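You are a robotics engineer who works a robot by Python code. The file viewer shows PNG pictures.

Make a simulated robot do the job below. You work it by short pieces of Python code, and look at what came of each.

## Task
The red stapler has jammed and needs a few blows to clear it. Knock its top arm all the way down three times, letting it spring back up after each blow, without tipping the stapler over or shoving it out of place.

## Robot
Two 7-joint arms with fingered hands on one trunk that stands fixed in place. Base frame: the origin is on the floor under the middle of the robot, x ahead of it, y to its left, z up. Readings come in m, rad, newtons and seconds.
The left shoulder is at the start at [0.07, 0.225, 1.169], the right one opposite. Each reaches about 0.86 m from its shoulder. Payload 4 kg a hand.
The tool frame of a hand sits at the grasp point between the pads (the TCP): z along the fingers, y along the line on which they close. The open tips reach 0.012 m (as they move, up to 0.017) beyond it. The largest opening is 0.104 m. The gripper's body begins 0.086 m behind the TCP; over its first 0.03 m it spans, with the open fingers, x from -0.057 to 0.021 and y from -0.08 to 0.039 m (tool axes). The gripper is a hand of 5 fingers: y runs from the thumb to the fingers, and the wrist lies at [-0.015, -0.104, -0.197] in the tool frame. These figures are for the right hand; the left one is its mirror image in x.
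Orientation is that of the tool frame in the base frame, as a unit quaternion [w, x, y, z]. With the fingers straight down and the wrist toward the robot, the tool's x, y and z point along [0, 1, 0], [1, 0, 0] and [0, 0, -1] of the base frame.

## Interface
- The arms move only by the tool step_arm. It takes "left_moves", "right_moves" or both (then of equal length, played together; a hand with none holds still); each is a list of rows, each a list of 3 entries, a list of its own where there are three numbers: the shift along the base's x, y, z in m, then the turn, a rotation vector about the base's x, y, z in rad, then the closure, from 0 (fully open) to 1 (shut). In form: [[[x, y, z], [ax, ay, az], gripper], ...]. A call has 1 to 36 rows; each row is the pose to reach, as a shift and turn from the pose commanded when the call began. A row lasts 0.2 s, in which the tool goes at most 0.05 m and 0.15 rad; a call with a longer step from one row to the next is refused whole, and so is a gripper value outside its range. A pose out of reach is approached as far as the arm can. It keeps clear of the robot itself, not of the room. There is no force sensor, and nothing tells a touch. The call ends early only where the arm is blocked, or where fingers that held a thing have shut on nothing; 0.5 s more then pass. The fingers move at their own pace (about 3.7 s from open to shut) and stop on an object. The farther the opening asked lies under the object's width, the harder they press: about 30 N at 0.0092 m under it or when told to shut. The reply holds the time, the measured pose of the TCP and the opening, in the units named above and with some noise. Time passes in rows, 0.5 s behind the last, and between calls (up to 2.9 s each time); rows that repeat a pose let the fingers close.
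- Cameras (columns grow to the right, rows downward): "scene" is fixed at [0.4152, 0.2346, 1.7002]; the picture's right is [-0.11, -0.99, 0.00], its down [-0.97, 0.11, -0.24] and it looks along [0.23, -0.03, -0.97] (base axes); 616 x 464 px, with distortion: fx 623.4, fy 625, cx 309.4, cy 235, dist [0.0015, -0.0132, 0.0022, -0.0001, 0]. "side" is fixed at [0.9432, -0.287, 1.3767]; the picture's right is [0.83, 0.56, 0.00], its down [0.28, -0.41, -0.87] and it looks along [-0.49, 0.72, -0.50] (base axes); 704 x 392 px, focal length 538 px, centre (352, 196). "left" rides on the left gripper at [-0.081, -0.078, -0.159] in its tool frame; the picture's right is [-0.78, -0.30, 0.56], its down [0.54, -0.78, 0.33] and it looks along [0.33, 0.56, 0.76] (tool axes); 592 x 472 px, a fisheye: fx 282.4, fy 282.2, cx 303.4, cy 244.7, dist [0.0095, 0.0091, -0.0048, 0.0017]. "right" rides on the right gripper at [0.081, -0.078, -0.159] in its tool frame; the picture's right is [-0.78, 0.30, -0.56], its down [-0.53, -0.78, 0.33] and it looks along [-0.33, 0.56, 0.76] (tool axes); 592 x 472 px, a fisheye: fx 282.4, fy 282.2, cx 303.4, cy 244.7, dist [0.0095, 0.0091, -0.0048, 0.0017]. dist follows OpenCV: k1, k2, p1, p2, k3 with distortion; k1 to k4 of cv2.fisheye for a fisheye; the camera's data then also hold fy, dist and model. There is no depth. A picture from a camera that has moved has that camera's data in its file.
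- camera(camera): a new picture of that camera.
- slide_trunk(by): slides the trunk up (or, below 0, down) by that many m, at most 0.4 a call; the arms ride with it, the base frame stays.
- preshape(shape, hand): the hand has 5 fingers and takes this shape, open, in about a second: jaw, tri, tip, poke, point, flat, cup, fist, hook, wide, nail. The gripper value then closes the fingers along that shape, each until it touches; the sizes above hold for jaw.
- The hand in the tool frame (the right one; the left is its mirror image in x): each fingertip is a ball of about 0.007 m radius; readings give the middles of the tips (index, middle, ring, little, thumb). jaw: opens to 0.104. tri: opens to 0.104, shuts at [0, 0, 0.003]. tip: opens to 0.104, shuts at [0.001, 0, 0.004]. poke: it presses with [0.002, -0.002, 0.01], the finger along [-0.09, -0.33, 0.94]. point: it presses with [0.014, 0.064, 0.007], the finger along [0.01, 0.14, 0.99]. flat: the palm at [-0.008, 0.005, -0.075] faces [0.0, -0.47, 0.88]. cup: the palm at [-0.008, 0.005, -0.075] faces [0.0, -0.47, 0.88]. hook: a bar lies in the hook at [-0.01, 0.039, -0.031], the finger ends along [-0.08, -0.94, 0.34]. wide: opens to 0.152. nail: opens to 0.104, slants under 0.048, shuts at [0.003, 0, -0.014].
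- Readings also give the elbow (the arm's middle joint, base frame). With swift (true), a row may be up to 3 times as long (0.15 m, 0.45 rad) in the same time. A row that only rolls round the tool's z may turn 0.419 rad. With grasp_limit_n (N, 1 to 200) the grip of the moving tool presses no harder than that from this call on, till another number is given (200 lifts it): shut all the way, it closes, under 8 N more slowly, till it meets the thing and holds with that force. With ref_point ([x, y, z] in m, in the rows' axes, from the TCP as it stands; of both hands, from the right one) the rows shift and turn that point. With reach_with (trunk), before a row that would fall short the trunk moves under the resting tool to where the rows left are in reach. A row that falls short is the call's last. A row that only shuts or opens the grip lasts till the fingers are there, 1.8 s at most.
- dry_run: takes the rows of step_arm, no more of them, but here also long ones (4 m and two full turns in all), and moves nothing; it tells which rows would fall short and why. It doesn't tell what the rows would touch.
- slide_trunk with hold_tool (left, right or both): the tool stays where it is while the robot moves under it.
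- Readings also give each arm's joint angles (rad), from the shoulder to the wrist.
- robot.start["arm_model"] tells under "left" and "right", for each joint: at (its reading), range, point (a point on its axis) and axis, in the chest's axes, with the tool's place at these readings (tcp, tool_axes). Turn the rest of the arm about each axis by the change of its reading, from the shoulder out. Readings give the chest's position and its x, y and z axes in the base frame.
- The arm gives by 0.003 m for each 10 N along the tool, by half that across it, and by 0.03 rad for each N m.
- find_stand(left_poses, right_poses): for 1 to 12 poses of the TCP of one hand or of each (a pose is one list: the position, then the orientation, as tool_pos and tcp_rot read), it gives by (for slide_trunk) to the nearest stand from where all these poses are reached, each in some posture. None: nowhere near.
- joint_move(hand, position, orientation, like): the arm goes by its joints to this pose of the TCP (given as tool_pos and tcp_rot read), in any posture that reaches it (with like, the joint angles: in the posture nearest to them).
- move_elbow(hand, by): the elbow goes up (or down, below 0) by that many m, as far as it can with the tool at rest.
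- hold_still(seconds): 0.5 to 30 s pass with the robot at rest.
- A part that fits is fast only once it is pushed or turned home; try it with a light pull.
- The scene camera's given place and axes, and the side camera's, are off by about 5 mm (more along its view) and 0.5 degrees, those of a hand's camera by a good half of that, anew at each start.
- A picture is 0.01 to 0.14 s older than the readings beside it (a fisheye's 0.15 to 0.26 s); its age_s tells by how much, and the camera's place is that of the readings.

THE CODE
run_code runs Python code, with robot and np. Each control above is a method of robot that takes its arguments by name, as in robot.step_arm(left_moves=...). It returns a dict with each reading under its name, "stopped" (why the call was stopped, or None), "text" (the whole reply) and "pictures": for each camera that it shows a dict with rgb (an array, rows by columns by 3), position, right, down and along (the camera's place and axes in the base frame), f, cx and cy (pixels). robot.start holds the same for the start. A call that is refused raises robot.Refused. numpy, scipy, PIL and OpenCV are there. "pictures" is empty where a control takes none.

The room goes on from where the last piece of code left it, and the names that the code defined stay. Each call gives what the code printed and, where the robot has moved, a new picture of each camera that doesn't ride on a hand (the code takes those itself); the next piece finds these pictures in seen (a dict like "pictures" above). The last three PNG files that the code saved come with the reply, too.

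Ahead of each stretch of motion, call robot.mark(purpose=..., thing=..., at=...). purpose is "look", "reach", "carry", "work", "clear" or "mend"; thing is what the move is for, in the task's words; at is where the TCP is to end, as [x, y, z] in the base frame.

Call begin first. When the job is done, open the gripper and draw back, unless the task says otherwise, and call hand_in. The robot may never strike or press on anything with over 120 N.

Request:
begin()

```text
The code runs in /workdir/runs/start0.
time: 0.0
left_tool_pos: [0.4358, 0.4285, 1.0724]
left_tcp_rot: [0.0, 0.707, 0.707, 0.0]
left_opening: 0.1035
left_shape: jaw
left_fingertips: [[-0.0057, 0.0574, 0.003], [0.0108, 0.0594, 0.0042], [0.0279, 0.0596, -0.0002], [0.0428, 0.0577, -0.0187], [-0.0001, -0.0586, 0.0021]]
left_joint angles: [0.25, 1.215, 0.372, 2.094, 1.262, -1.691, 0.37]
left_elbow: [0.116, 0.5354, 1.0689]
right_tool_pos: [0.6104, 0.0106, 1.1084]
right_tcp_rot: [0.0, 0.708, 0.706, 0.0]
right_opening: 0.1036
right_shape: jaw
right_fingertips: [[0.0056, 0.0583, 0.0032], [-0.011, 0.0591, 0.0034], [-0.0276, 0.0587, 0.0001], [-0.0428, 0.0568, -0.0188], [-0.0003, -0.0591, 0.0024]]
right_joint angles: [1.442, 0.106, -0.941, 1.443, 0.702, -1.843, 0.951]
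right_elbow: [0.4033, -0.2448, 1.1369]
trunk travel left (down, up): [-0.664, 0.276]
chest position: [0.0006, -0.0003, 1.1681]
chest axes: [[1.0, -0.0002, -0.0002], [0.0002, 1.0, -0.0002], [0.0002, 0.0002, 1.0]]
at 0 s; pictures: scene, side
```

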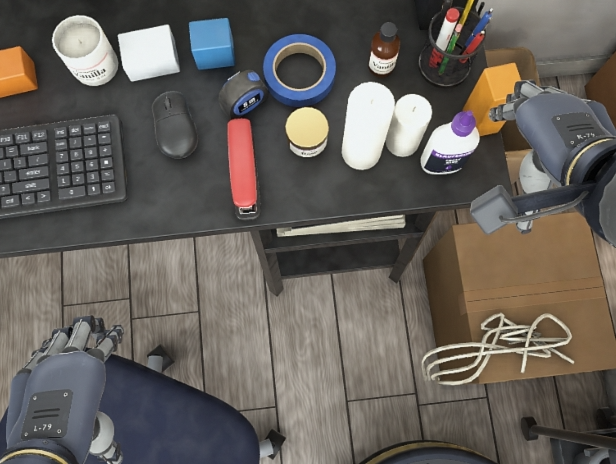

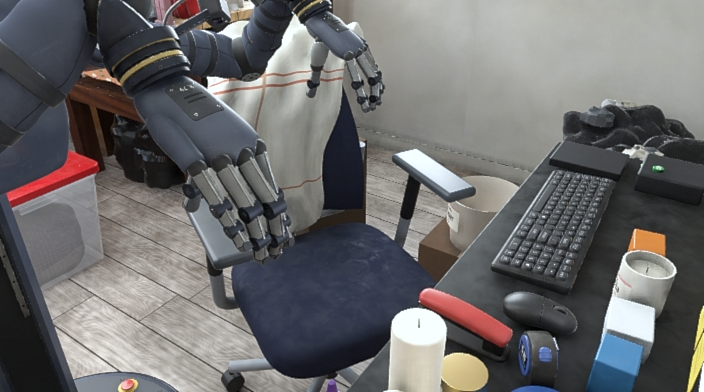

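```python
from PIL import Image
import cv2
st=robot.start
print(st.keys())
print(st['text'])
print(st['arm_model'])
P={}
for c in ['scene','side','left','right']:
    r=robot.camera(camera=c)
    p=r['pictures'][c]; P[c]=p
    print(c,{k:v for k,v in p.items() if k!='rgb'})
def crop(p,box,s,name):
    im=Image.fromarray(p['rgb']).crop(box)
    im=im.resize((im.width*s,im.height*s),Image.BICUBIC); im.save(name)
crop(P['scene'],(200,100,300,240),7,'a.png')
crop(P['side'],(400,270,540,380),7,'b.png')
Image.fromarray(np.hstack([P['left']['rgb'],P['right']['rgb']])).save('c.png')
```

```text
dict_keys(['stopped', 'text', 'time', 'left_tool_pos', 'left_tcp_rot', 'left_opening', 'left_shape', 'left_fingertips', 'left_joint angles', 'left_elbow', 'right_tool_pos', 'right_tcp_rot', 'right_opening', 'right_shape', 'right_fingertips', 'right_joint angles', 'right_elbow', 'trunk travel left (down, up)', 'chest position', 'chest axes', 'pictures', 'arm_model'])
time: 0.0
left_tool_pos: [0.4358, 0.4285, 1.0724]
left_tcp_rot: [0.0, 0.707, 0.707, 0.0]
left_opening: 0.1035
left_shape: jaw
left_fingertips: [[-0.0057, 0.0574, 0.003], [0.0108, 0.0594, 0.0042], [0.0279, 0.0596, -0.0002], [0.0428, 0.0577, -0.0187], [-0.0001, -0.0586, 0.0021]]
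left_joint angles: [0.25, 1.215, 0.372, 2.094, 1.262, -1.691, 0.37]
left_elbow: [0.116, 0.5354, 1.0689]
right_tool_pos: [0.6104, 0.0106, 1.1084]
right_tcp_rot: [0.0, 0.708, 0.706, 0.0]
right_opening: 0.1036
right_shape: jaw
right_fingertips: [[0.0056, 0.0583, 0.0032], [-0.011, 0.0591, 0.0034], [-0.0276, 0.0587, 0.0001], [-0.0428, 0.0568, -0.0188], [-0.0003, -0.0591, 0.0024]]
right_joint angles: [1.442, 0.106, -0.941, 1.443, 0.702, -1.843, 0.951]
right_elbow: [0.4033, -0.2448, 1.1369]
trunk travel left (down, up): [-0.664, 0.276]
chest position: [0.0006, -0.0003, 1.1681]
chest axes: [[1.0, -0.0002, -0.0002], [0.0002, 1.0, -0.0002], [0.0002, 0.0002, 1.0]]
{'left': {'at': [0.24871, 1.21457, 0.37106, 2.09474, 1.2617, -1.69122, 0.37036], 'range': [[-1.15192, 2.96706], [-0.40143, 2.56563], [-2.56563, 2.56563], [0.03491, 2.51327], [-2.86234, 2.86234], [-2.00713, 2.00713], [-3.00197, 3.00197]], 'point': [[0.0698, 0.1548, 0.0001], [0.0698, 0.2248, 0.0001], [0.0783, 0.3176, -0.0333], [0.1145, 0.5366, -0.1002], [0.1904, 0.5184, -0.0357], [0.3309, 0.4426, 0.102], [0.364, 0.4427, 0.0581]], 'axis': [[0.0, -1.0, -0.0002], [0.9692, 0.0, 0.2464], [-0.0859, -0.9373, 0.3378], [0.5666, -0.3249, -0.7573], [-0.6666, 0.3595, -0.653], [-0.2891, -0.9321, -0.2181], [-0.602, -0.0001, 0.7985]], 'slides': [False, False, False, False, False, False, False], 'tcp': [0.4354, 0.4277, -0.0953], 'tool_axes': [[0.0001, 1.0, 0.0003], [1.0, -0.0001, 0.0002], [0.0002, 0.0003, -1.0]]}, 'right': {'at': [1.44147, 0.10594, -0.94161, 1.44409, 0.70145, -1.84377, 0.95138], 'range': [[-1.15192, 2.96706], [-0.40143, 2.56563], [-2.56563, 2.56563], [0.03491, 2.51327], [-2.86234, 2.86234], [-2.00713, 2.00713], [-3.00197, 3.00197]], 'point': [[0.0698, -0.1552, 0.0], [0.0698, -0.2252, 0.0], [0.1674, -0.2357, -0.0127], [0.3984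, -0.2441, -0.0308], [0.4457, -0.1704, 0.02], [0.5056, -0.0051, 0.1363], [0.5387, -0.0051, 0.0924]], 'axis': [[0.0, -1.0, -0.0002], [-0.1288, 0.0002, -0.9917], [0.9861, -0.1057, -0.1281], [0.0424, -0.5854, 0.8096], [0.2839, 0.784, 0.552], [0.6506, -0.5804, 0.4898], [0.6017, 0.0005, -0.7987]], 'slides': [False, False, False, False, False, False, False], 'tcp': [0.61, 0.01, -0.0609], 'tool_axes': [[-0.0004, 1.0, 0.0003], [1.0, 0.0004, -0.0001], [-0.0001, 0.0003, -1.0]]}}
scene {'position': array([0.4152, 0.2346, 1.7002]), 'right': array([-0.1136, -0.9935,  0.    ]), 'down': array([-0.9656,  0.1104, -0.2353]), 'along': array([ 0.2338, -0.0267, -0.9719]), 'f': 623.4, 'cx': 309.4, 'cy': 235.0, 'fy': 625.0, 'dist': array([ 0.0015, -0.0132,  0.0022, -0.0001,  0.    ]), 'model': 'radial', 'age_s': 0.046}
side {'position': array([ 0.9432, -0.287 ,  1.3767]), 'right': array([0.8264, 0.5632, 0.    ]), 'down': array([ 0.2812, -0.4127, -0.8664]), 'along': array([-0.4879,  0.7159, -0.4994]), 'f': 538.5, 'cx': 352.0, 'cy': 196.0, 'age_s': 0.016}
left {'position': array([0.3568, 0.3486, 1.234 ]), 'right': array([-0.2965, -0.7764, -0.5561]), 'down': array([-0.7771,  0.5346, -0.3321]), 'along': array([ 0.5551,  0.3337, -0.7619]), 'f': 282.4, 'cx': 303.4, 'cy': 244.7, 'fy': 282.2, 'dist': array([ 0.0095,  0.0091, -0.0048,  0.0017]), 'model': 'fisheye', 'age_s': 0.236}
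right {'position': array([0.5309, 0.0909, 1.2671]), 'right': array([ 0.2957, -0.7761,  0.5569]), 'down': array([-0.7769, -0.5346, -0.3327]), 'along': array([ 0.5559, -0.3343, -0.7611]), 'f': 282.4, 'cx': 303.4, 'cy': 244.7, 'fy': 282.2, 'dist': array([ 0.0095,  0.0091, -0.0048,  0.0017]), 'model': 'fisheye', 'age_s': 0.207}
at 0 s; pictures: a.png, b.png, c.png
```

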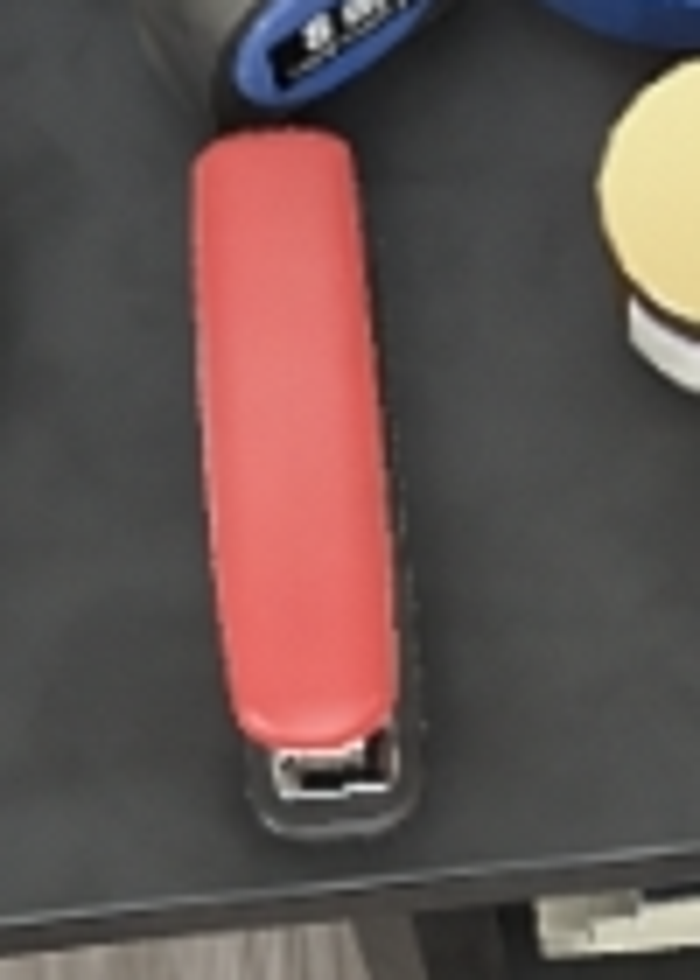

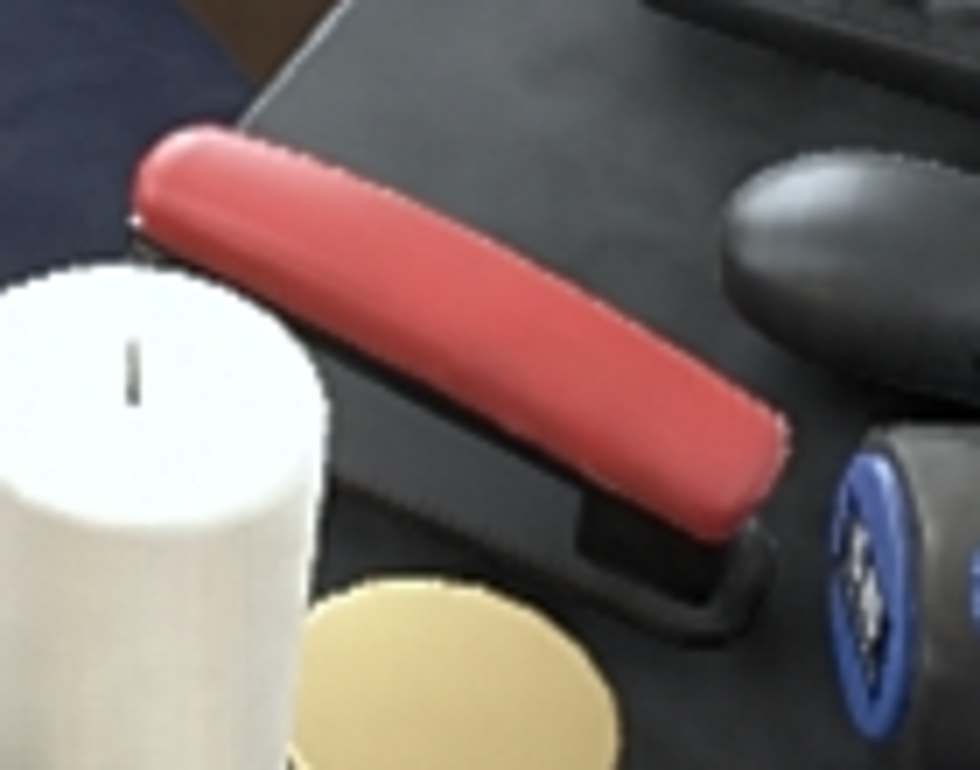

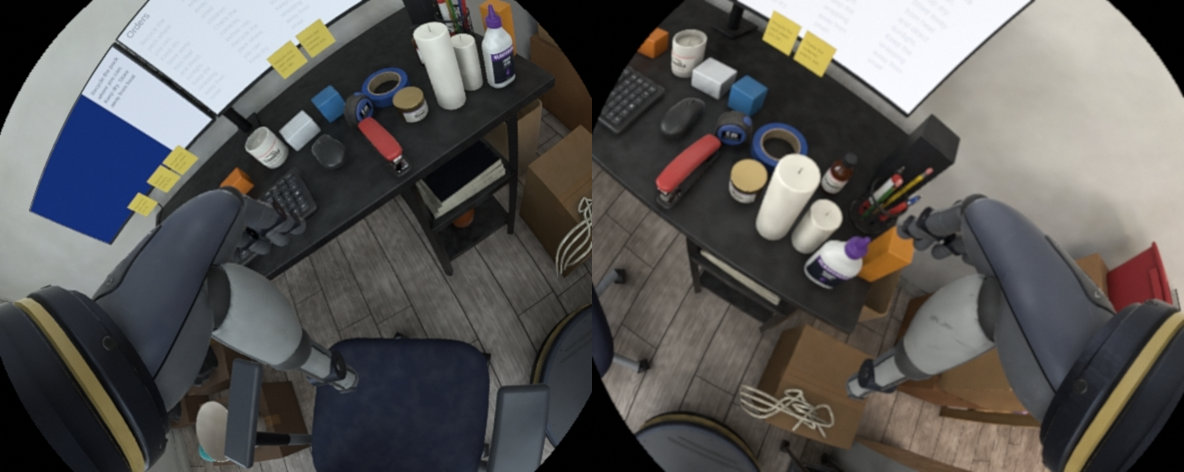

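```python
crop(P['left'],(340,100,430,190),10,'a.png')
crop(P['right'],(50,120,150,220),10,'b.png')
def ray(p,u,v):
    K=np.array([[p['f'],0,p['cx']],[0,p.get('fy',p['f']),p['cy']],[0,0,1.]])
    pt=np.array([[[u,v]]],float)
    if p.get('model')=='fisheye':
        x,y=cv2.fisheye.undistortPoints(pt,K,np.array(p['dist']))[0,0]
    else:
        x,y=cv2.undistortPoints(pt,K,np.array(p.get('dist',np.zeros(5))))[0,0]
    d=p['right']*x+p['down']*y+p['along']
    return np.array(p['position']),d/np.linalg.norm(d)
def proj(p,X):
    X=np.atleast_2d(X).astype(float)
    K=np.array([[p['f'],0,p['cx']],[0,p.get('fy',p['f']),p['cy']],[0,0,1.]])
    R=np.array([p['right'],p['down'],p['along']])
    Y=(X-p['position'])@R.T
    if p.get('model')=='fisheye':
        return cv2.fisheye.projectPoints(Y[:,None,:],np.zeros(3),np.zeros(3),K,np.array(p['dist']))[0][:,0]
    return cv2.projectPoints(Y,np.zeros(3),np.zeros(3),K,np.array(p.get('dist',np.zeros(5))))[0][:,0]
def tri(obs):
    A=np.zeros((3,3));b=np.zeros(3)
    for p,u,v in obs:
        o,d=ray(p,u,v);M=np.eye(3)-np.outer(d,d);A+=M;b+=M@o
    X=np.linalg.solve(A,b)
    return X,[np.round(proj(p,X)[0]-[u,v],1) for p,u,v in obs]
def onz(p,u,v,z):
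    o,d=ray(p,u,v);return o+d*(z-o[2])/d[2]
np.set_printoptions(precision=4,suppress=True)
print(tri([(P['scene'],200+315/7-.5,100+725/7-.5),(P['side'],400+165/7-.5,270+155/7-.5)]))
print(tri([(P['scene'],200+272/7-.5,100+135/7-.5),(P['side'],400+755/7-.5,270+465/7-.5)]))
print('jar lid',tri([(P['scene'],307,127),(P['left'],408,97),(P['right'],156,175)]))
print('wick',tri([(P['scene'],371,104),(P['side'],418.5,327),(P['right'],205,170)]))
```

```text
(array([0.6767, 0.2971, 0.8456]), [array([0.6, 0.7]), array([ 0.9, -0.2])])
(array([0.8121, 0.2951, 0.8319]), [array([1. , 1.2]), array([ 1.6, -0.5])])
jar lid (array([0.7745, 0.1986, 0.8632]), [array([-1.1,  1. ]), array([-0.1, -0.3]), array([1. , 0.1])])
wick (array([0.7576, 0.1198, 0.9618]), [array([-3.1, -1.2]), array([ 2.7, -3.5]), array([2.6, 6. ])])
at 0 s; pictures: a.png, b.png
```

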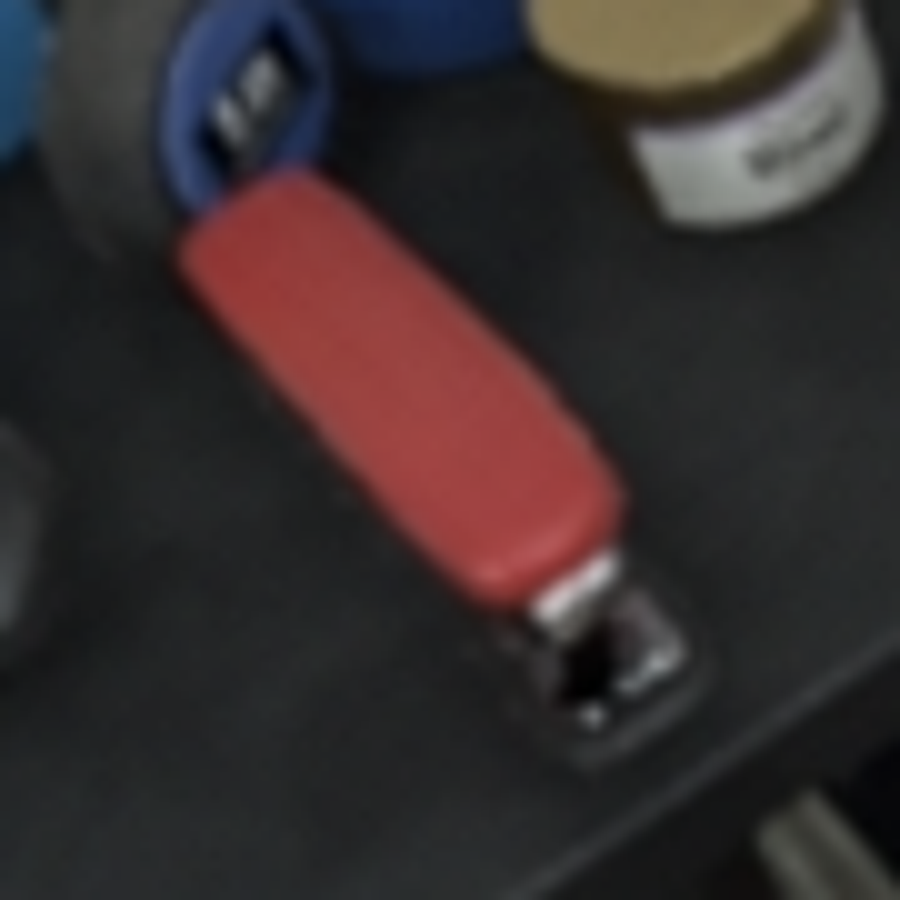

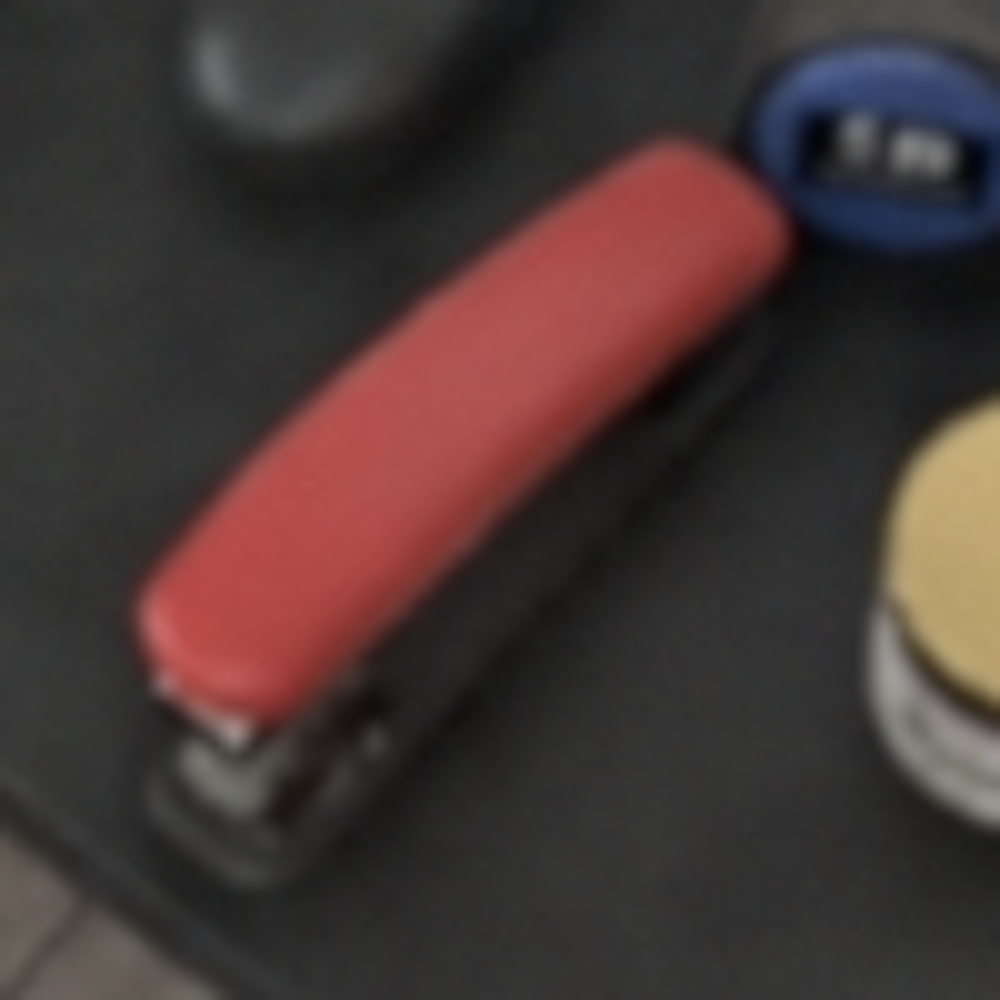

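```python
def avg(c,n=6):
    ps=[robot.camera(camera=c)['pictures'][c] for i in range(n)]
    p=dict(ps[0]); p['rgb']=np.mean([q['rgb'] for q in ps],0).round().astype(np.uint8)
    for k in ['position','right','down','along']: p[k]=np.mean([q[k] for q in ps],0)
    return p
P0={c:avg(c) for c in ['scene','side','left','right']}
print(robot.camera(camera='scene')['text'])
def cropg(p,box,s,name,g=0.7,pts=None,grid=None):
    a=((p['rgb']/255.)**g*255).astype(np.uint8)
    im=Image.fromarray(a).crop(box)
    im=np.array(im.resize((im.width*s,im.height*s),Image.LANCZOS))
    if pts is not None:
        for u,v in pts:
            cv2.circle(im,(int((u+.5-box[0])*s),int((v+.5-box[1])*s)),2,(0,255,0),-1)
    if name: Image.fromarray(im).save(name)
    return im
cropg(P0['scene'],(80,0,500,260),4,'a.png')
cropg(P0['left'],(240,0,540,230),5,'b.png')
cropg(P0['right'],(0,20,310,300),5,'c.png')
```

```text
taken
at 0 s; pictures: a.png, b.png, c.png
```

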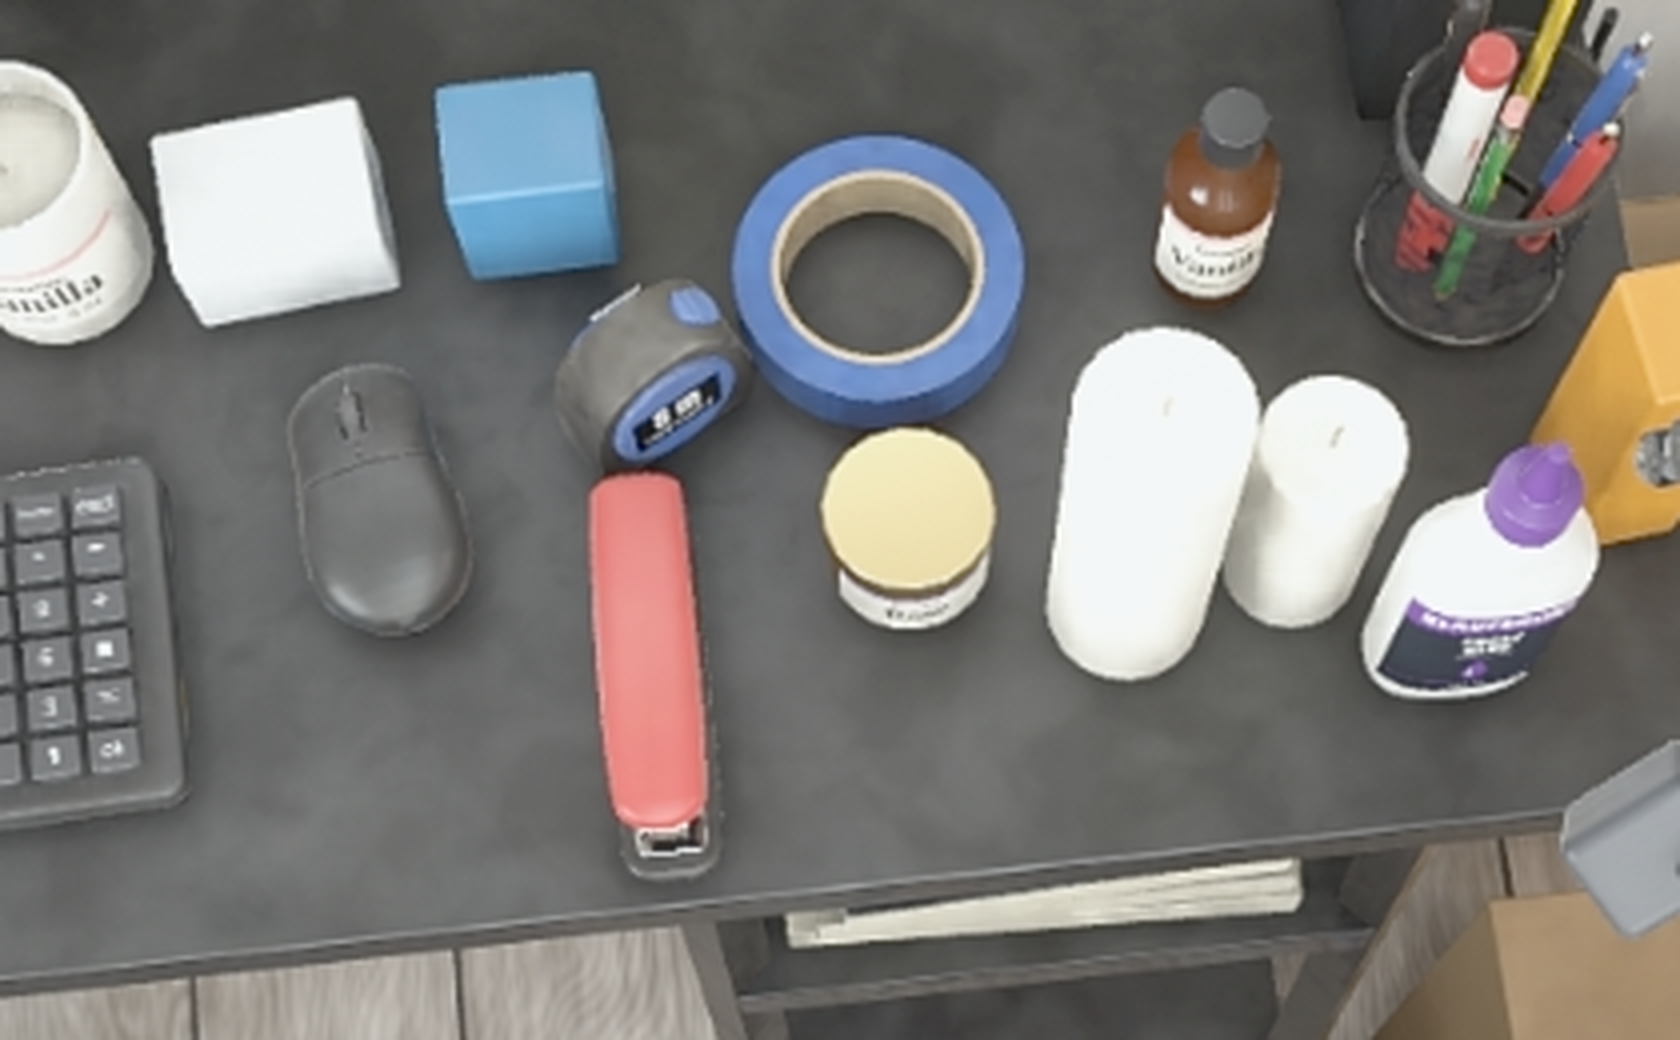

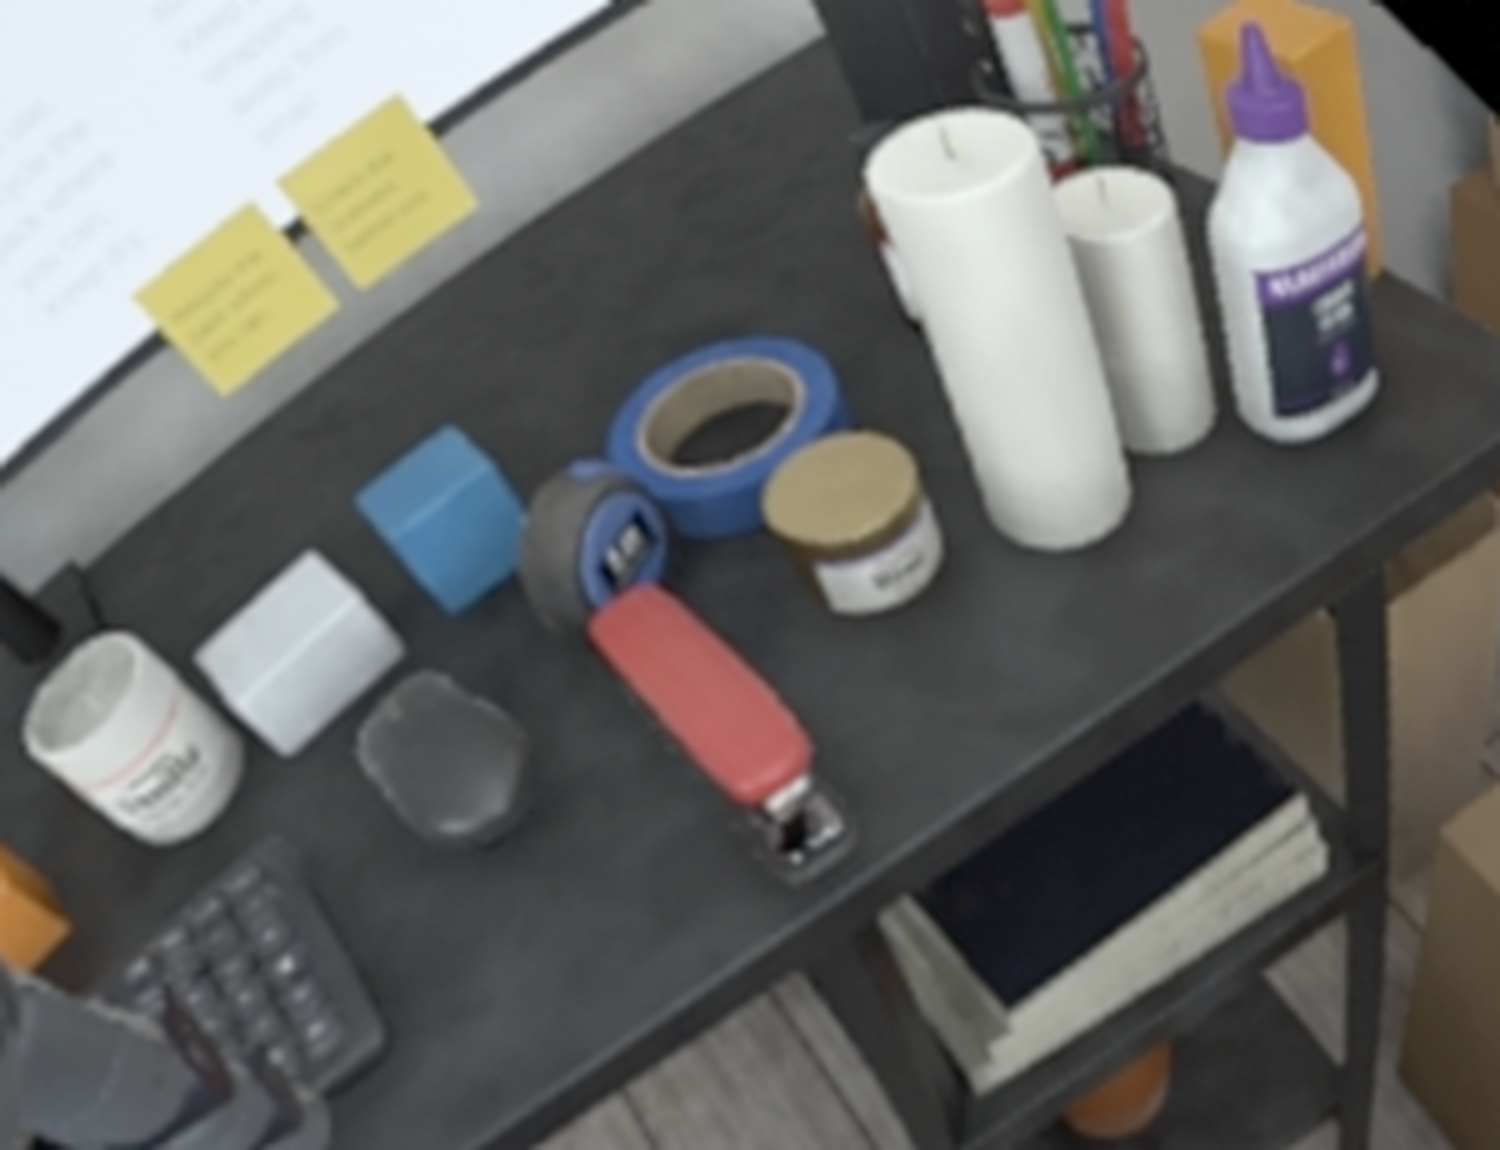

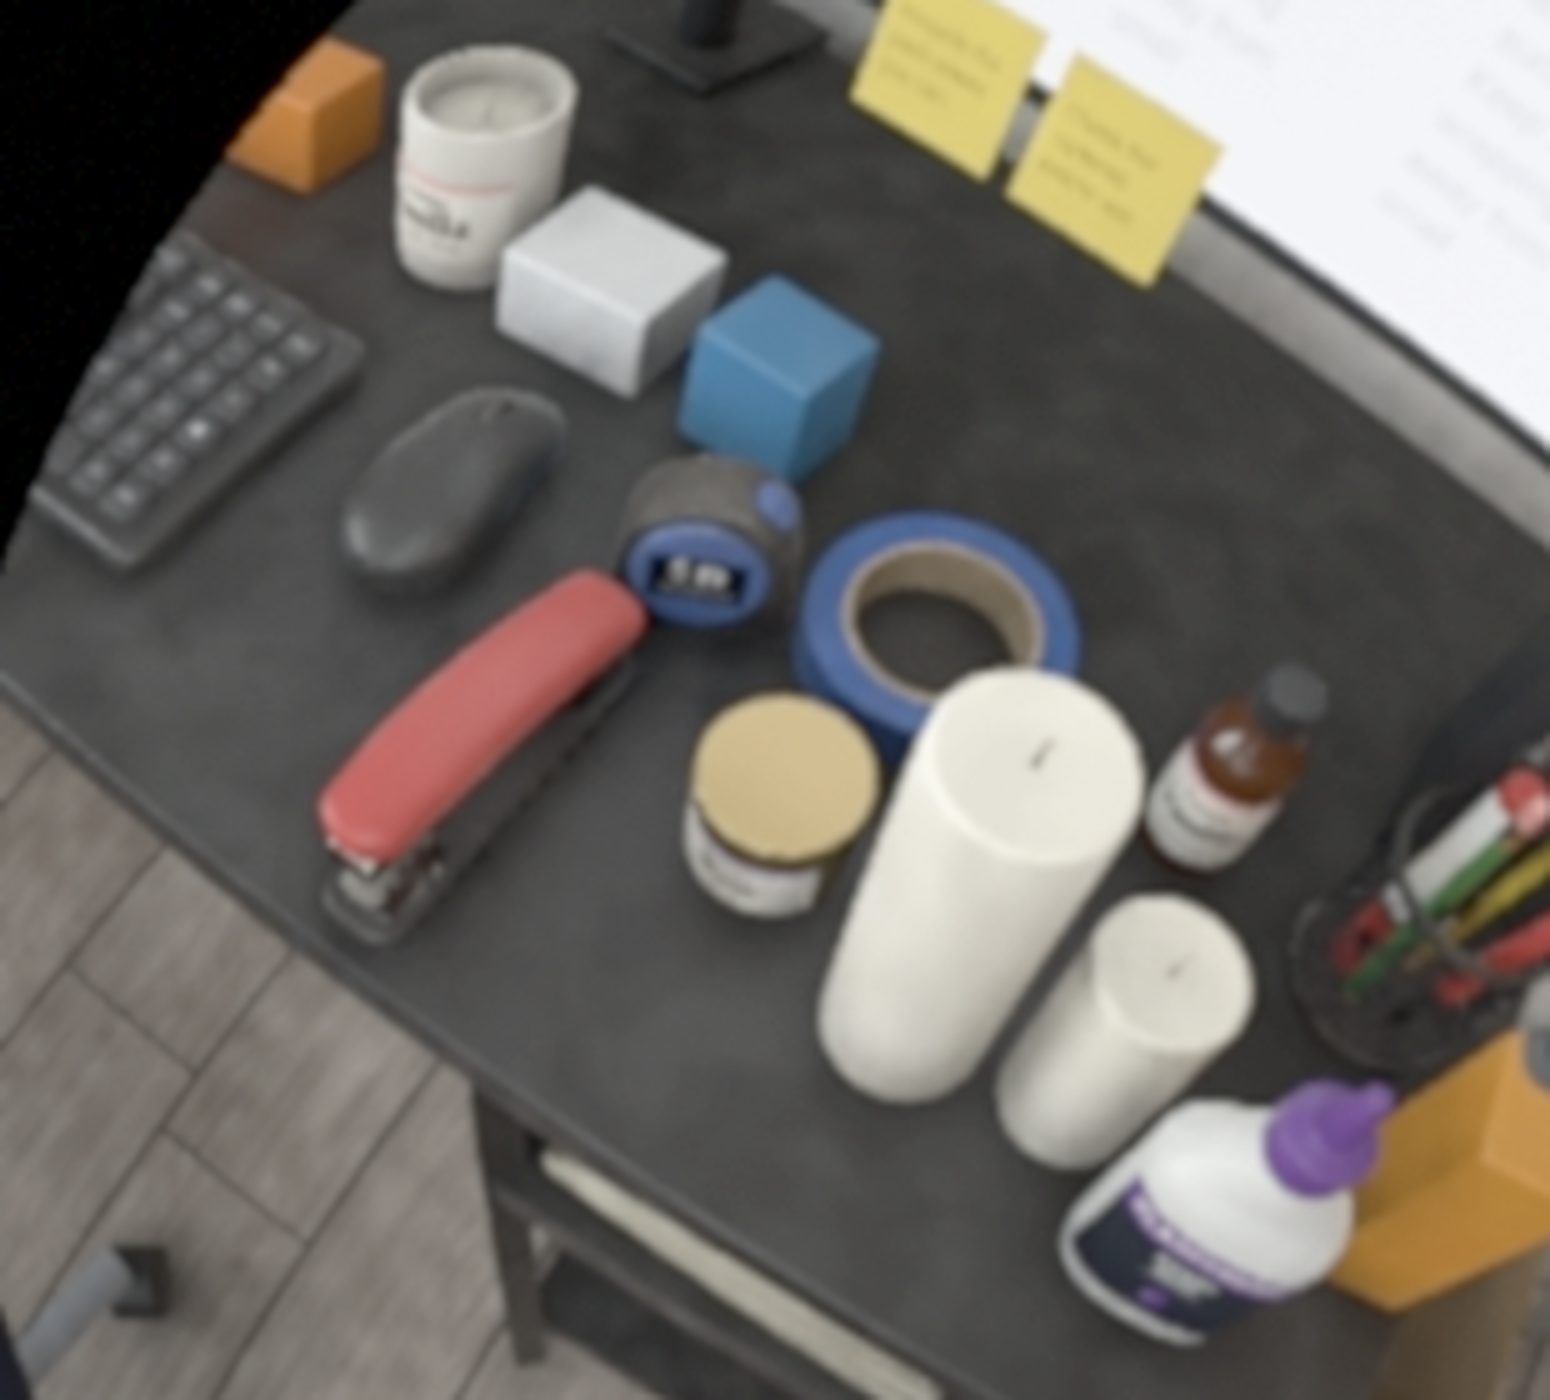

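```python
cropg(P0['side'],(340,200,704,392),5,'a.png')
cropg(P0['side'],(120,0,420,280),5,'b.png')
```

```text
at 0 s; pictures: a.png, b.png
```

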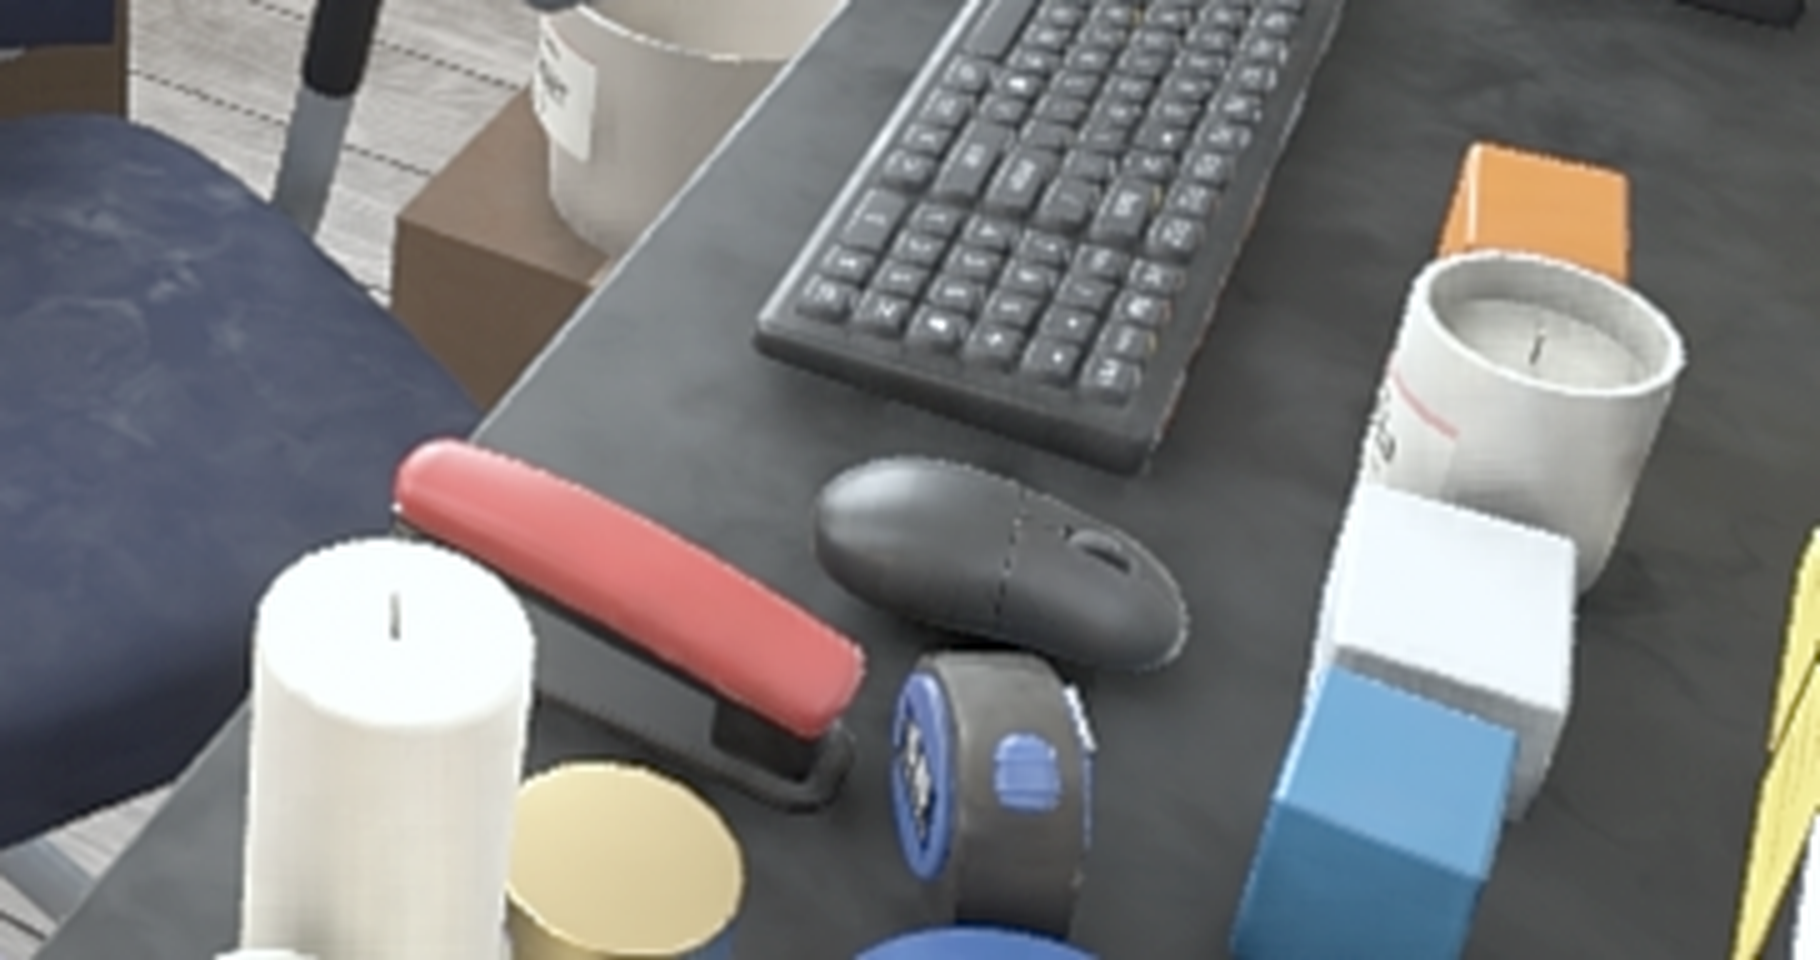

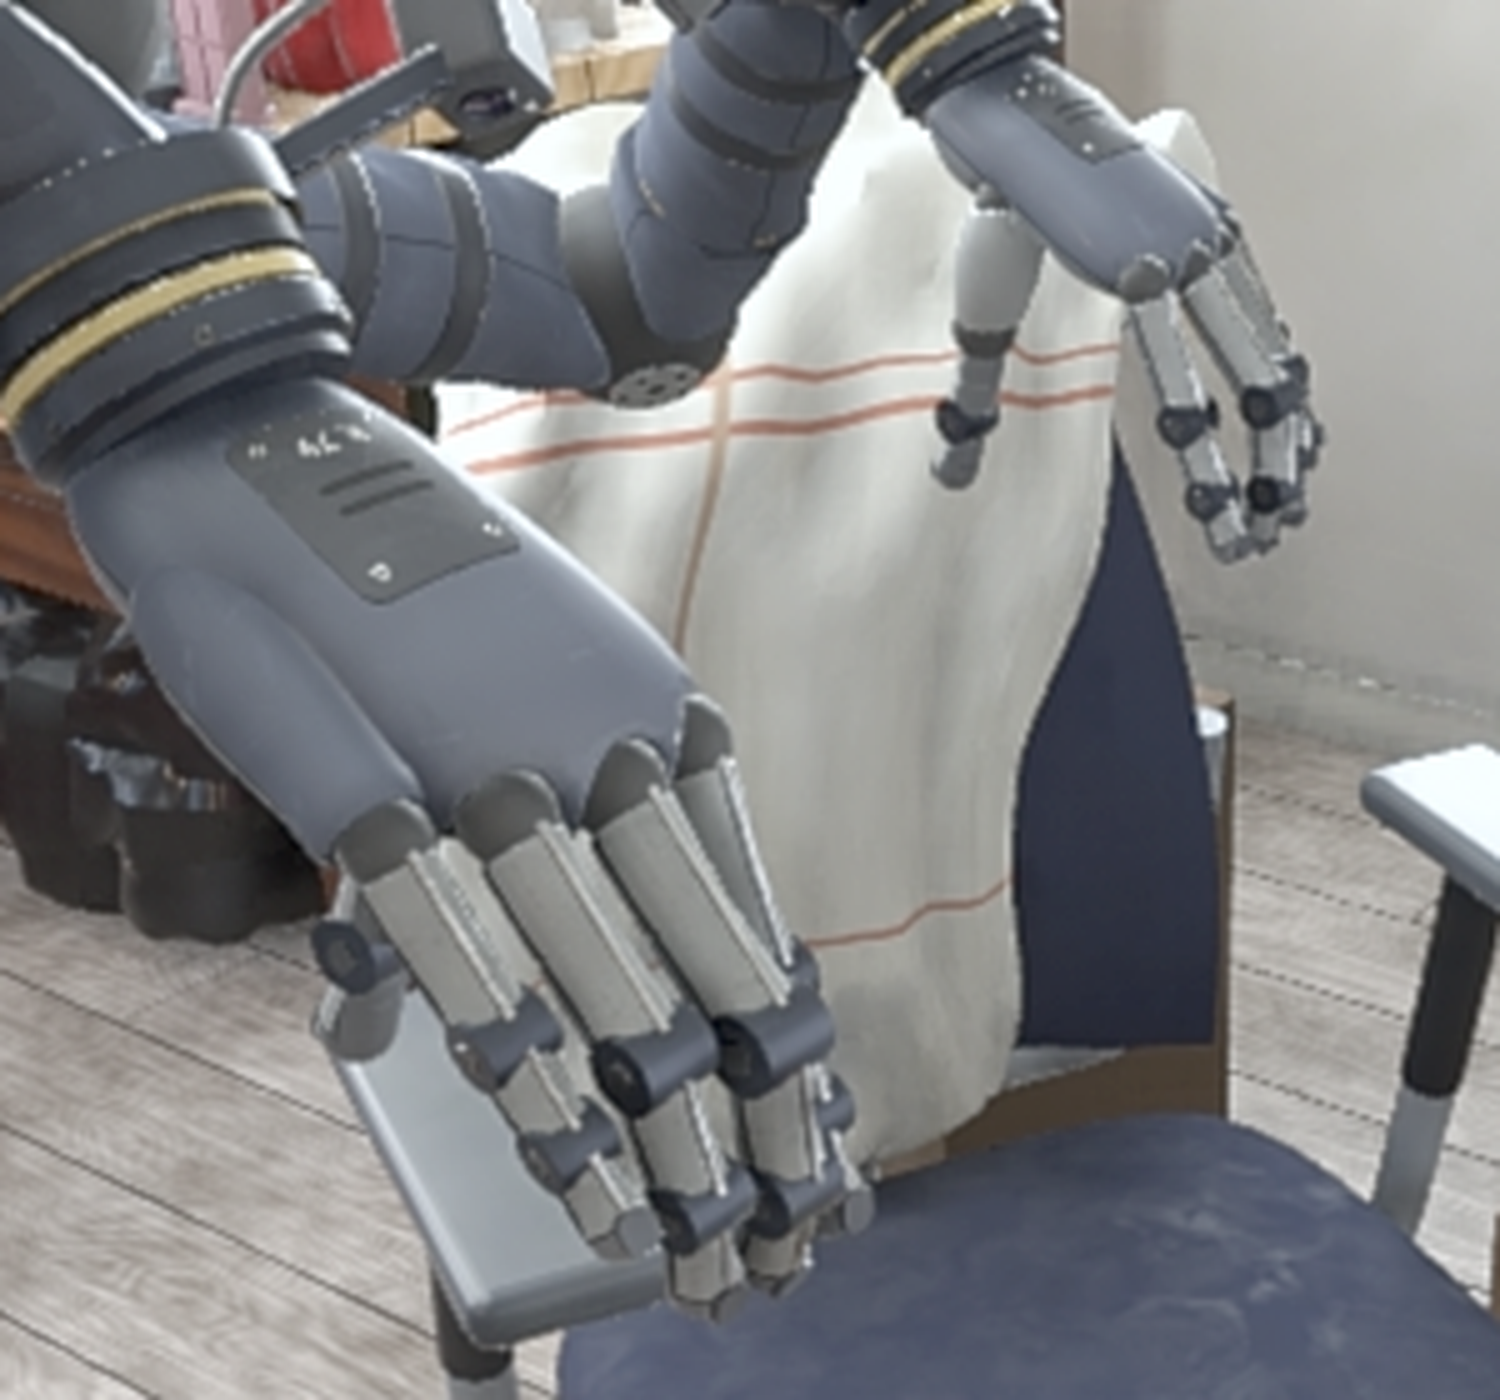

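```python
from scipy.optimize import least_squares
from scipy.spatial.transform import Rotation as Rot
CR={'scene':(80,0,4),'left':(240,0,5),'right':(0,20,5),'side':(340,200,5)}
def px(c,u,v):
    a,b,s=CR[c];return (a+u/s-.5,b+v/s-.5)
F={
'bFL':dict(scene=(436,88),left=(355,500),right=(775,274),side=(1518,735)),
'bFR':dict(scene=(594,71),left=(450,424),right=(881,345),side=(1483,878)),
'bNR':dict(scene=(606,186),left=(490,460),right=(805,392),side=(1277,798)),
'bNL':dict(scene=(447,203),left=(393,538),right=(700,325),side=(1331,668)),
'b_bot':dict(scene=(473,279),left=(453,614),right=(680,432)),
'wFL':dict(scene=(152,140),left=(196,657),right=(594,186),side=(1576,540)),
'wFR':dict(scene=(355,98),left=(312,549),right=(727,258),side=(1567,712)),
'w_botL':dict(scene=(207,327),left=(286,756),right=(497,325)),
'w_botR':dict(scene=(400,287),left=(403,650),right=(631,396)),
'jar':dict(scene=(908,508),left=(841,490),right=(785,775),side=(622,858)),
'wick':dict(scene=(1166,415),left=(953,158),right=(1035,768),side=(396,637)),
'wick2':dict(scene=(1333,447),left=(1107,203),right=(1172,976)),
'tape':dict(scene=(878,267),left=(722,417),right=(942,622)),
'key':dict(scene=(105,650),right=(198,430),side=(937,325),left=(287,965)),
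'glue':dict(scene=(1560,452),left=(1251,27),right=(1385,1095)),
'btn':dict(scene=(694,306),right=(777,503),side=(1027,772)),
's1':dict(left=(365,292),right=(1005,197)),'s2':dict(left=(480,205),right=(1147,289)),'s3':dict(left=(398,93),right=(1223,150)),
's4':dict(left=(226,398),right=(850,97)),'s5':dict(left=(340,305),right=(984,182)),
}
cams=['scene','side','left','right']
def adj(p,d):
    q=dict(p);R=Rot.from_rotvec(d[3:6]).as_matrix()
    q['position']=p['position']+d[:3]
    for k in ['right','down','along']:q[k]=R@p[k]
    return q
X0=np.array([tri([(P0[c],*px(c,*uv)) for c,uv in f.items()])[0] for f in F.values()])
known=[('side',(0.3772,0.4284,1.0703),(120+955/5-.5,468/5-.5)),('side',(0.5513,0.0103,1.106),(120+358/5-.5,1025/5-.5)),('side',(0.6687,0.0162,1.1052),(120+842/5-.5,1203/5-.5))]
def res(x):
    r=[];C={}
    for i,c in enumerate(cams):
        d=x[6*i:6*i+6];C[c]=adj(P0[c],d);k=1 if i<2 else .6
        r+=list(d[:3]/(.004*k))+list(d[3:]/(.006*k))
    X=x[24:].reshape(-1,3)
    for Xi,f in zip(X,F.values()):
        for c,uv in f.items(): r+=list((proj(C[c],Xi)[0]-px(c,*uv))/.5)
    for c,Xk,uv in known: r+=list((proj(C[c],np.array(Xk))[0]-uv)/2.)
    return np.array(r)
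s=least_squares(res,np.r_[np.zeros(24),X0.ravel()],loss='soft_l1')
D=s.x[:24].reshape(4,6);print(D, np.sqrt(np.mean(s.fun[24:]**2)),s.fun[-6:]*2)
C={c:adj(P0[c],D[i]) for i,c in enumerate(cams)}
for n,a,b in zip(F,X0,s.x[24:].reshape(-1,3)):print(n,a,b)
cropg(C['left'],(345,105,425,185),12,'a.png',g=.55)
cropg(C['right'],(50,125,140,215),12,'b.png',g=.55)
cropg(C['side'],(405,275,525,375),10,'c.png',g=.55)
```

```text
[[ 0.0012 -0.0001  0.0019  0.0015 -0.0019  0.0047]
 [-0.0022  0.0021  0.002   0.0105 -0.0005 -0.0025]
 [ 0.0006  0.0032 -0.0024  0.0019  0.0033  0.0008]
 [ 0.0022 -0.0019 -0.0014 -0.004  -0.0018 -0.0013]] 0.5437886664627668 [ 2.3329  0.9609  1.7084  0.2228 -0.5916  0.3113]
bFL [0.9695 0.3565 0.8609] [0.9698 0.3593 0.8627]
bFR [0.97   0.2966 0.8617] [0.9702 0.2995 0.8638]
bNR [0.9215 0.2966 0.8624] [0.9221 0.2991 0.8635]
bNL [0.9223 0.3553 0.86  ] [0.923  0.3585 0.8614]
b_bot [0.9083 0.3532 0.8196] [0.9228 0.3585 0.8034]
wFL [0.9702 0.4684 0.8463] [0.9707 0.4714 0.8482]
wFR [0.9788 0.3895 0.8468] [0.9794 0.3927 0.8485]
w_botL [0.8989 0.4575 0.8212] [0.9122 0.4647 0.806 ]
w_botR [0.9075 0.3821 0.8213] [0.9214 0.3876 0.8057]
jar [0.7875 0.1972 0.8441] [0.7875 0.2001 0.8471]
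wick [0.7571 0.1165 0.9672] [0.7573 0.1192 0.9692]
wick2 [0.7555 0.0577 0.9249] [0.7658 0.0548 0.9123]
tape [0.8829 0.199  0.8426] [0.897  0.1998 0.8271]
key [0.7735 0.4996 0.8221] [0.7739 0.5022 0.8246]
glue [0.7197 0.0026 0.9865] [ 0.7285 -0.0014  0.9764]
btn [0.8682 0.2702 0.8572] [0.8675 0.2701 0.8654]
s1 [0.9945 0.2877 0.9409] [1.0131 0.2904 0.9281]
s2 [0.9973 0.2178 0.9406] [1.0168 0.2183 0.9273]
s3 [0.9974 0.2189 1.0105] [1.0162 0.2196 0.9998]
s4 [0.9945 0.3705 0.9419] [1.0125 0.3756 0.9295]
s5 [0.997  0.3001 0.941 ] [1.0154 0.3032 0.9282]
at 0 s; pictures: a.png, b.png, c.png
```

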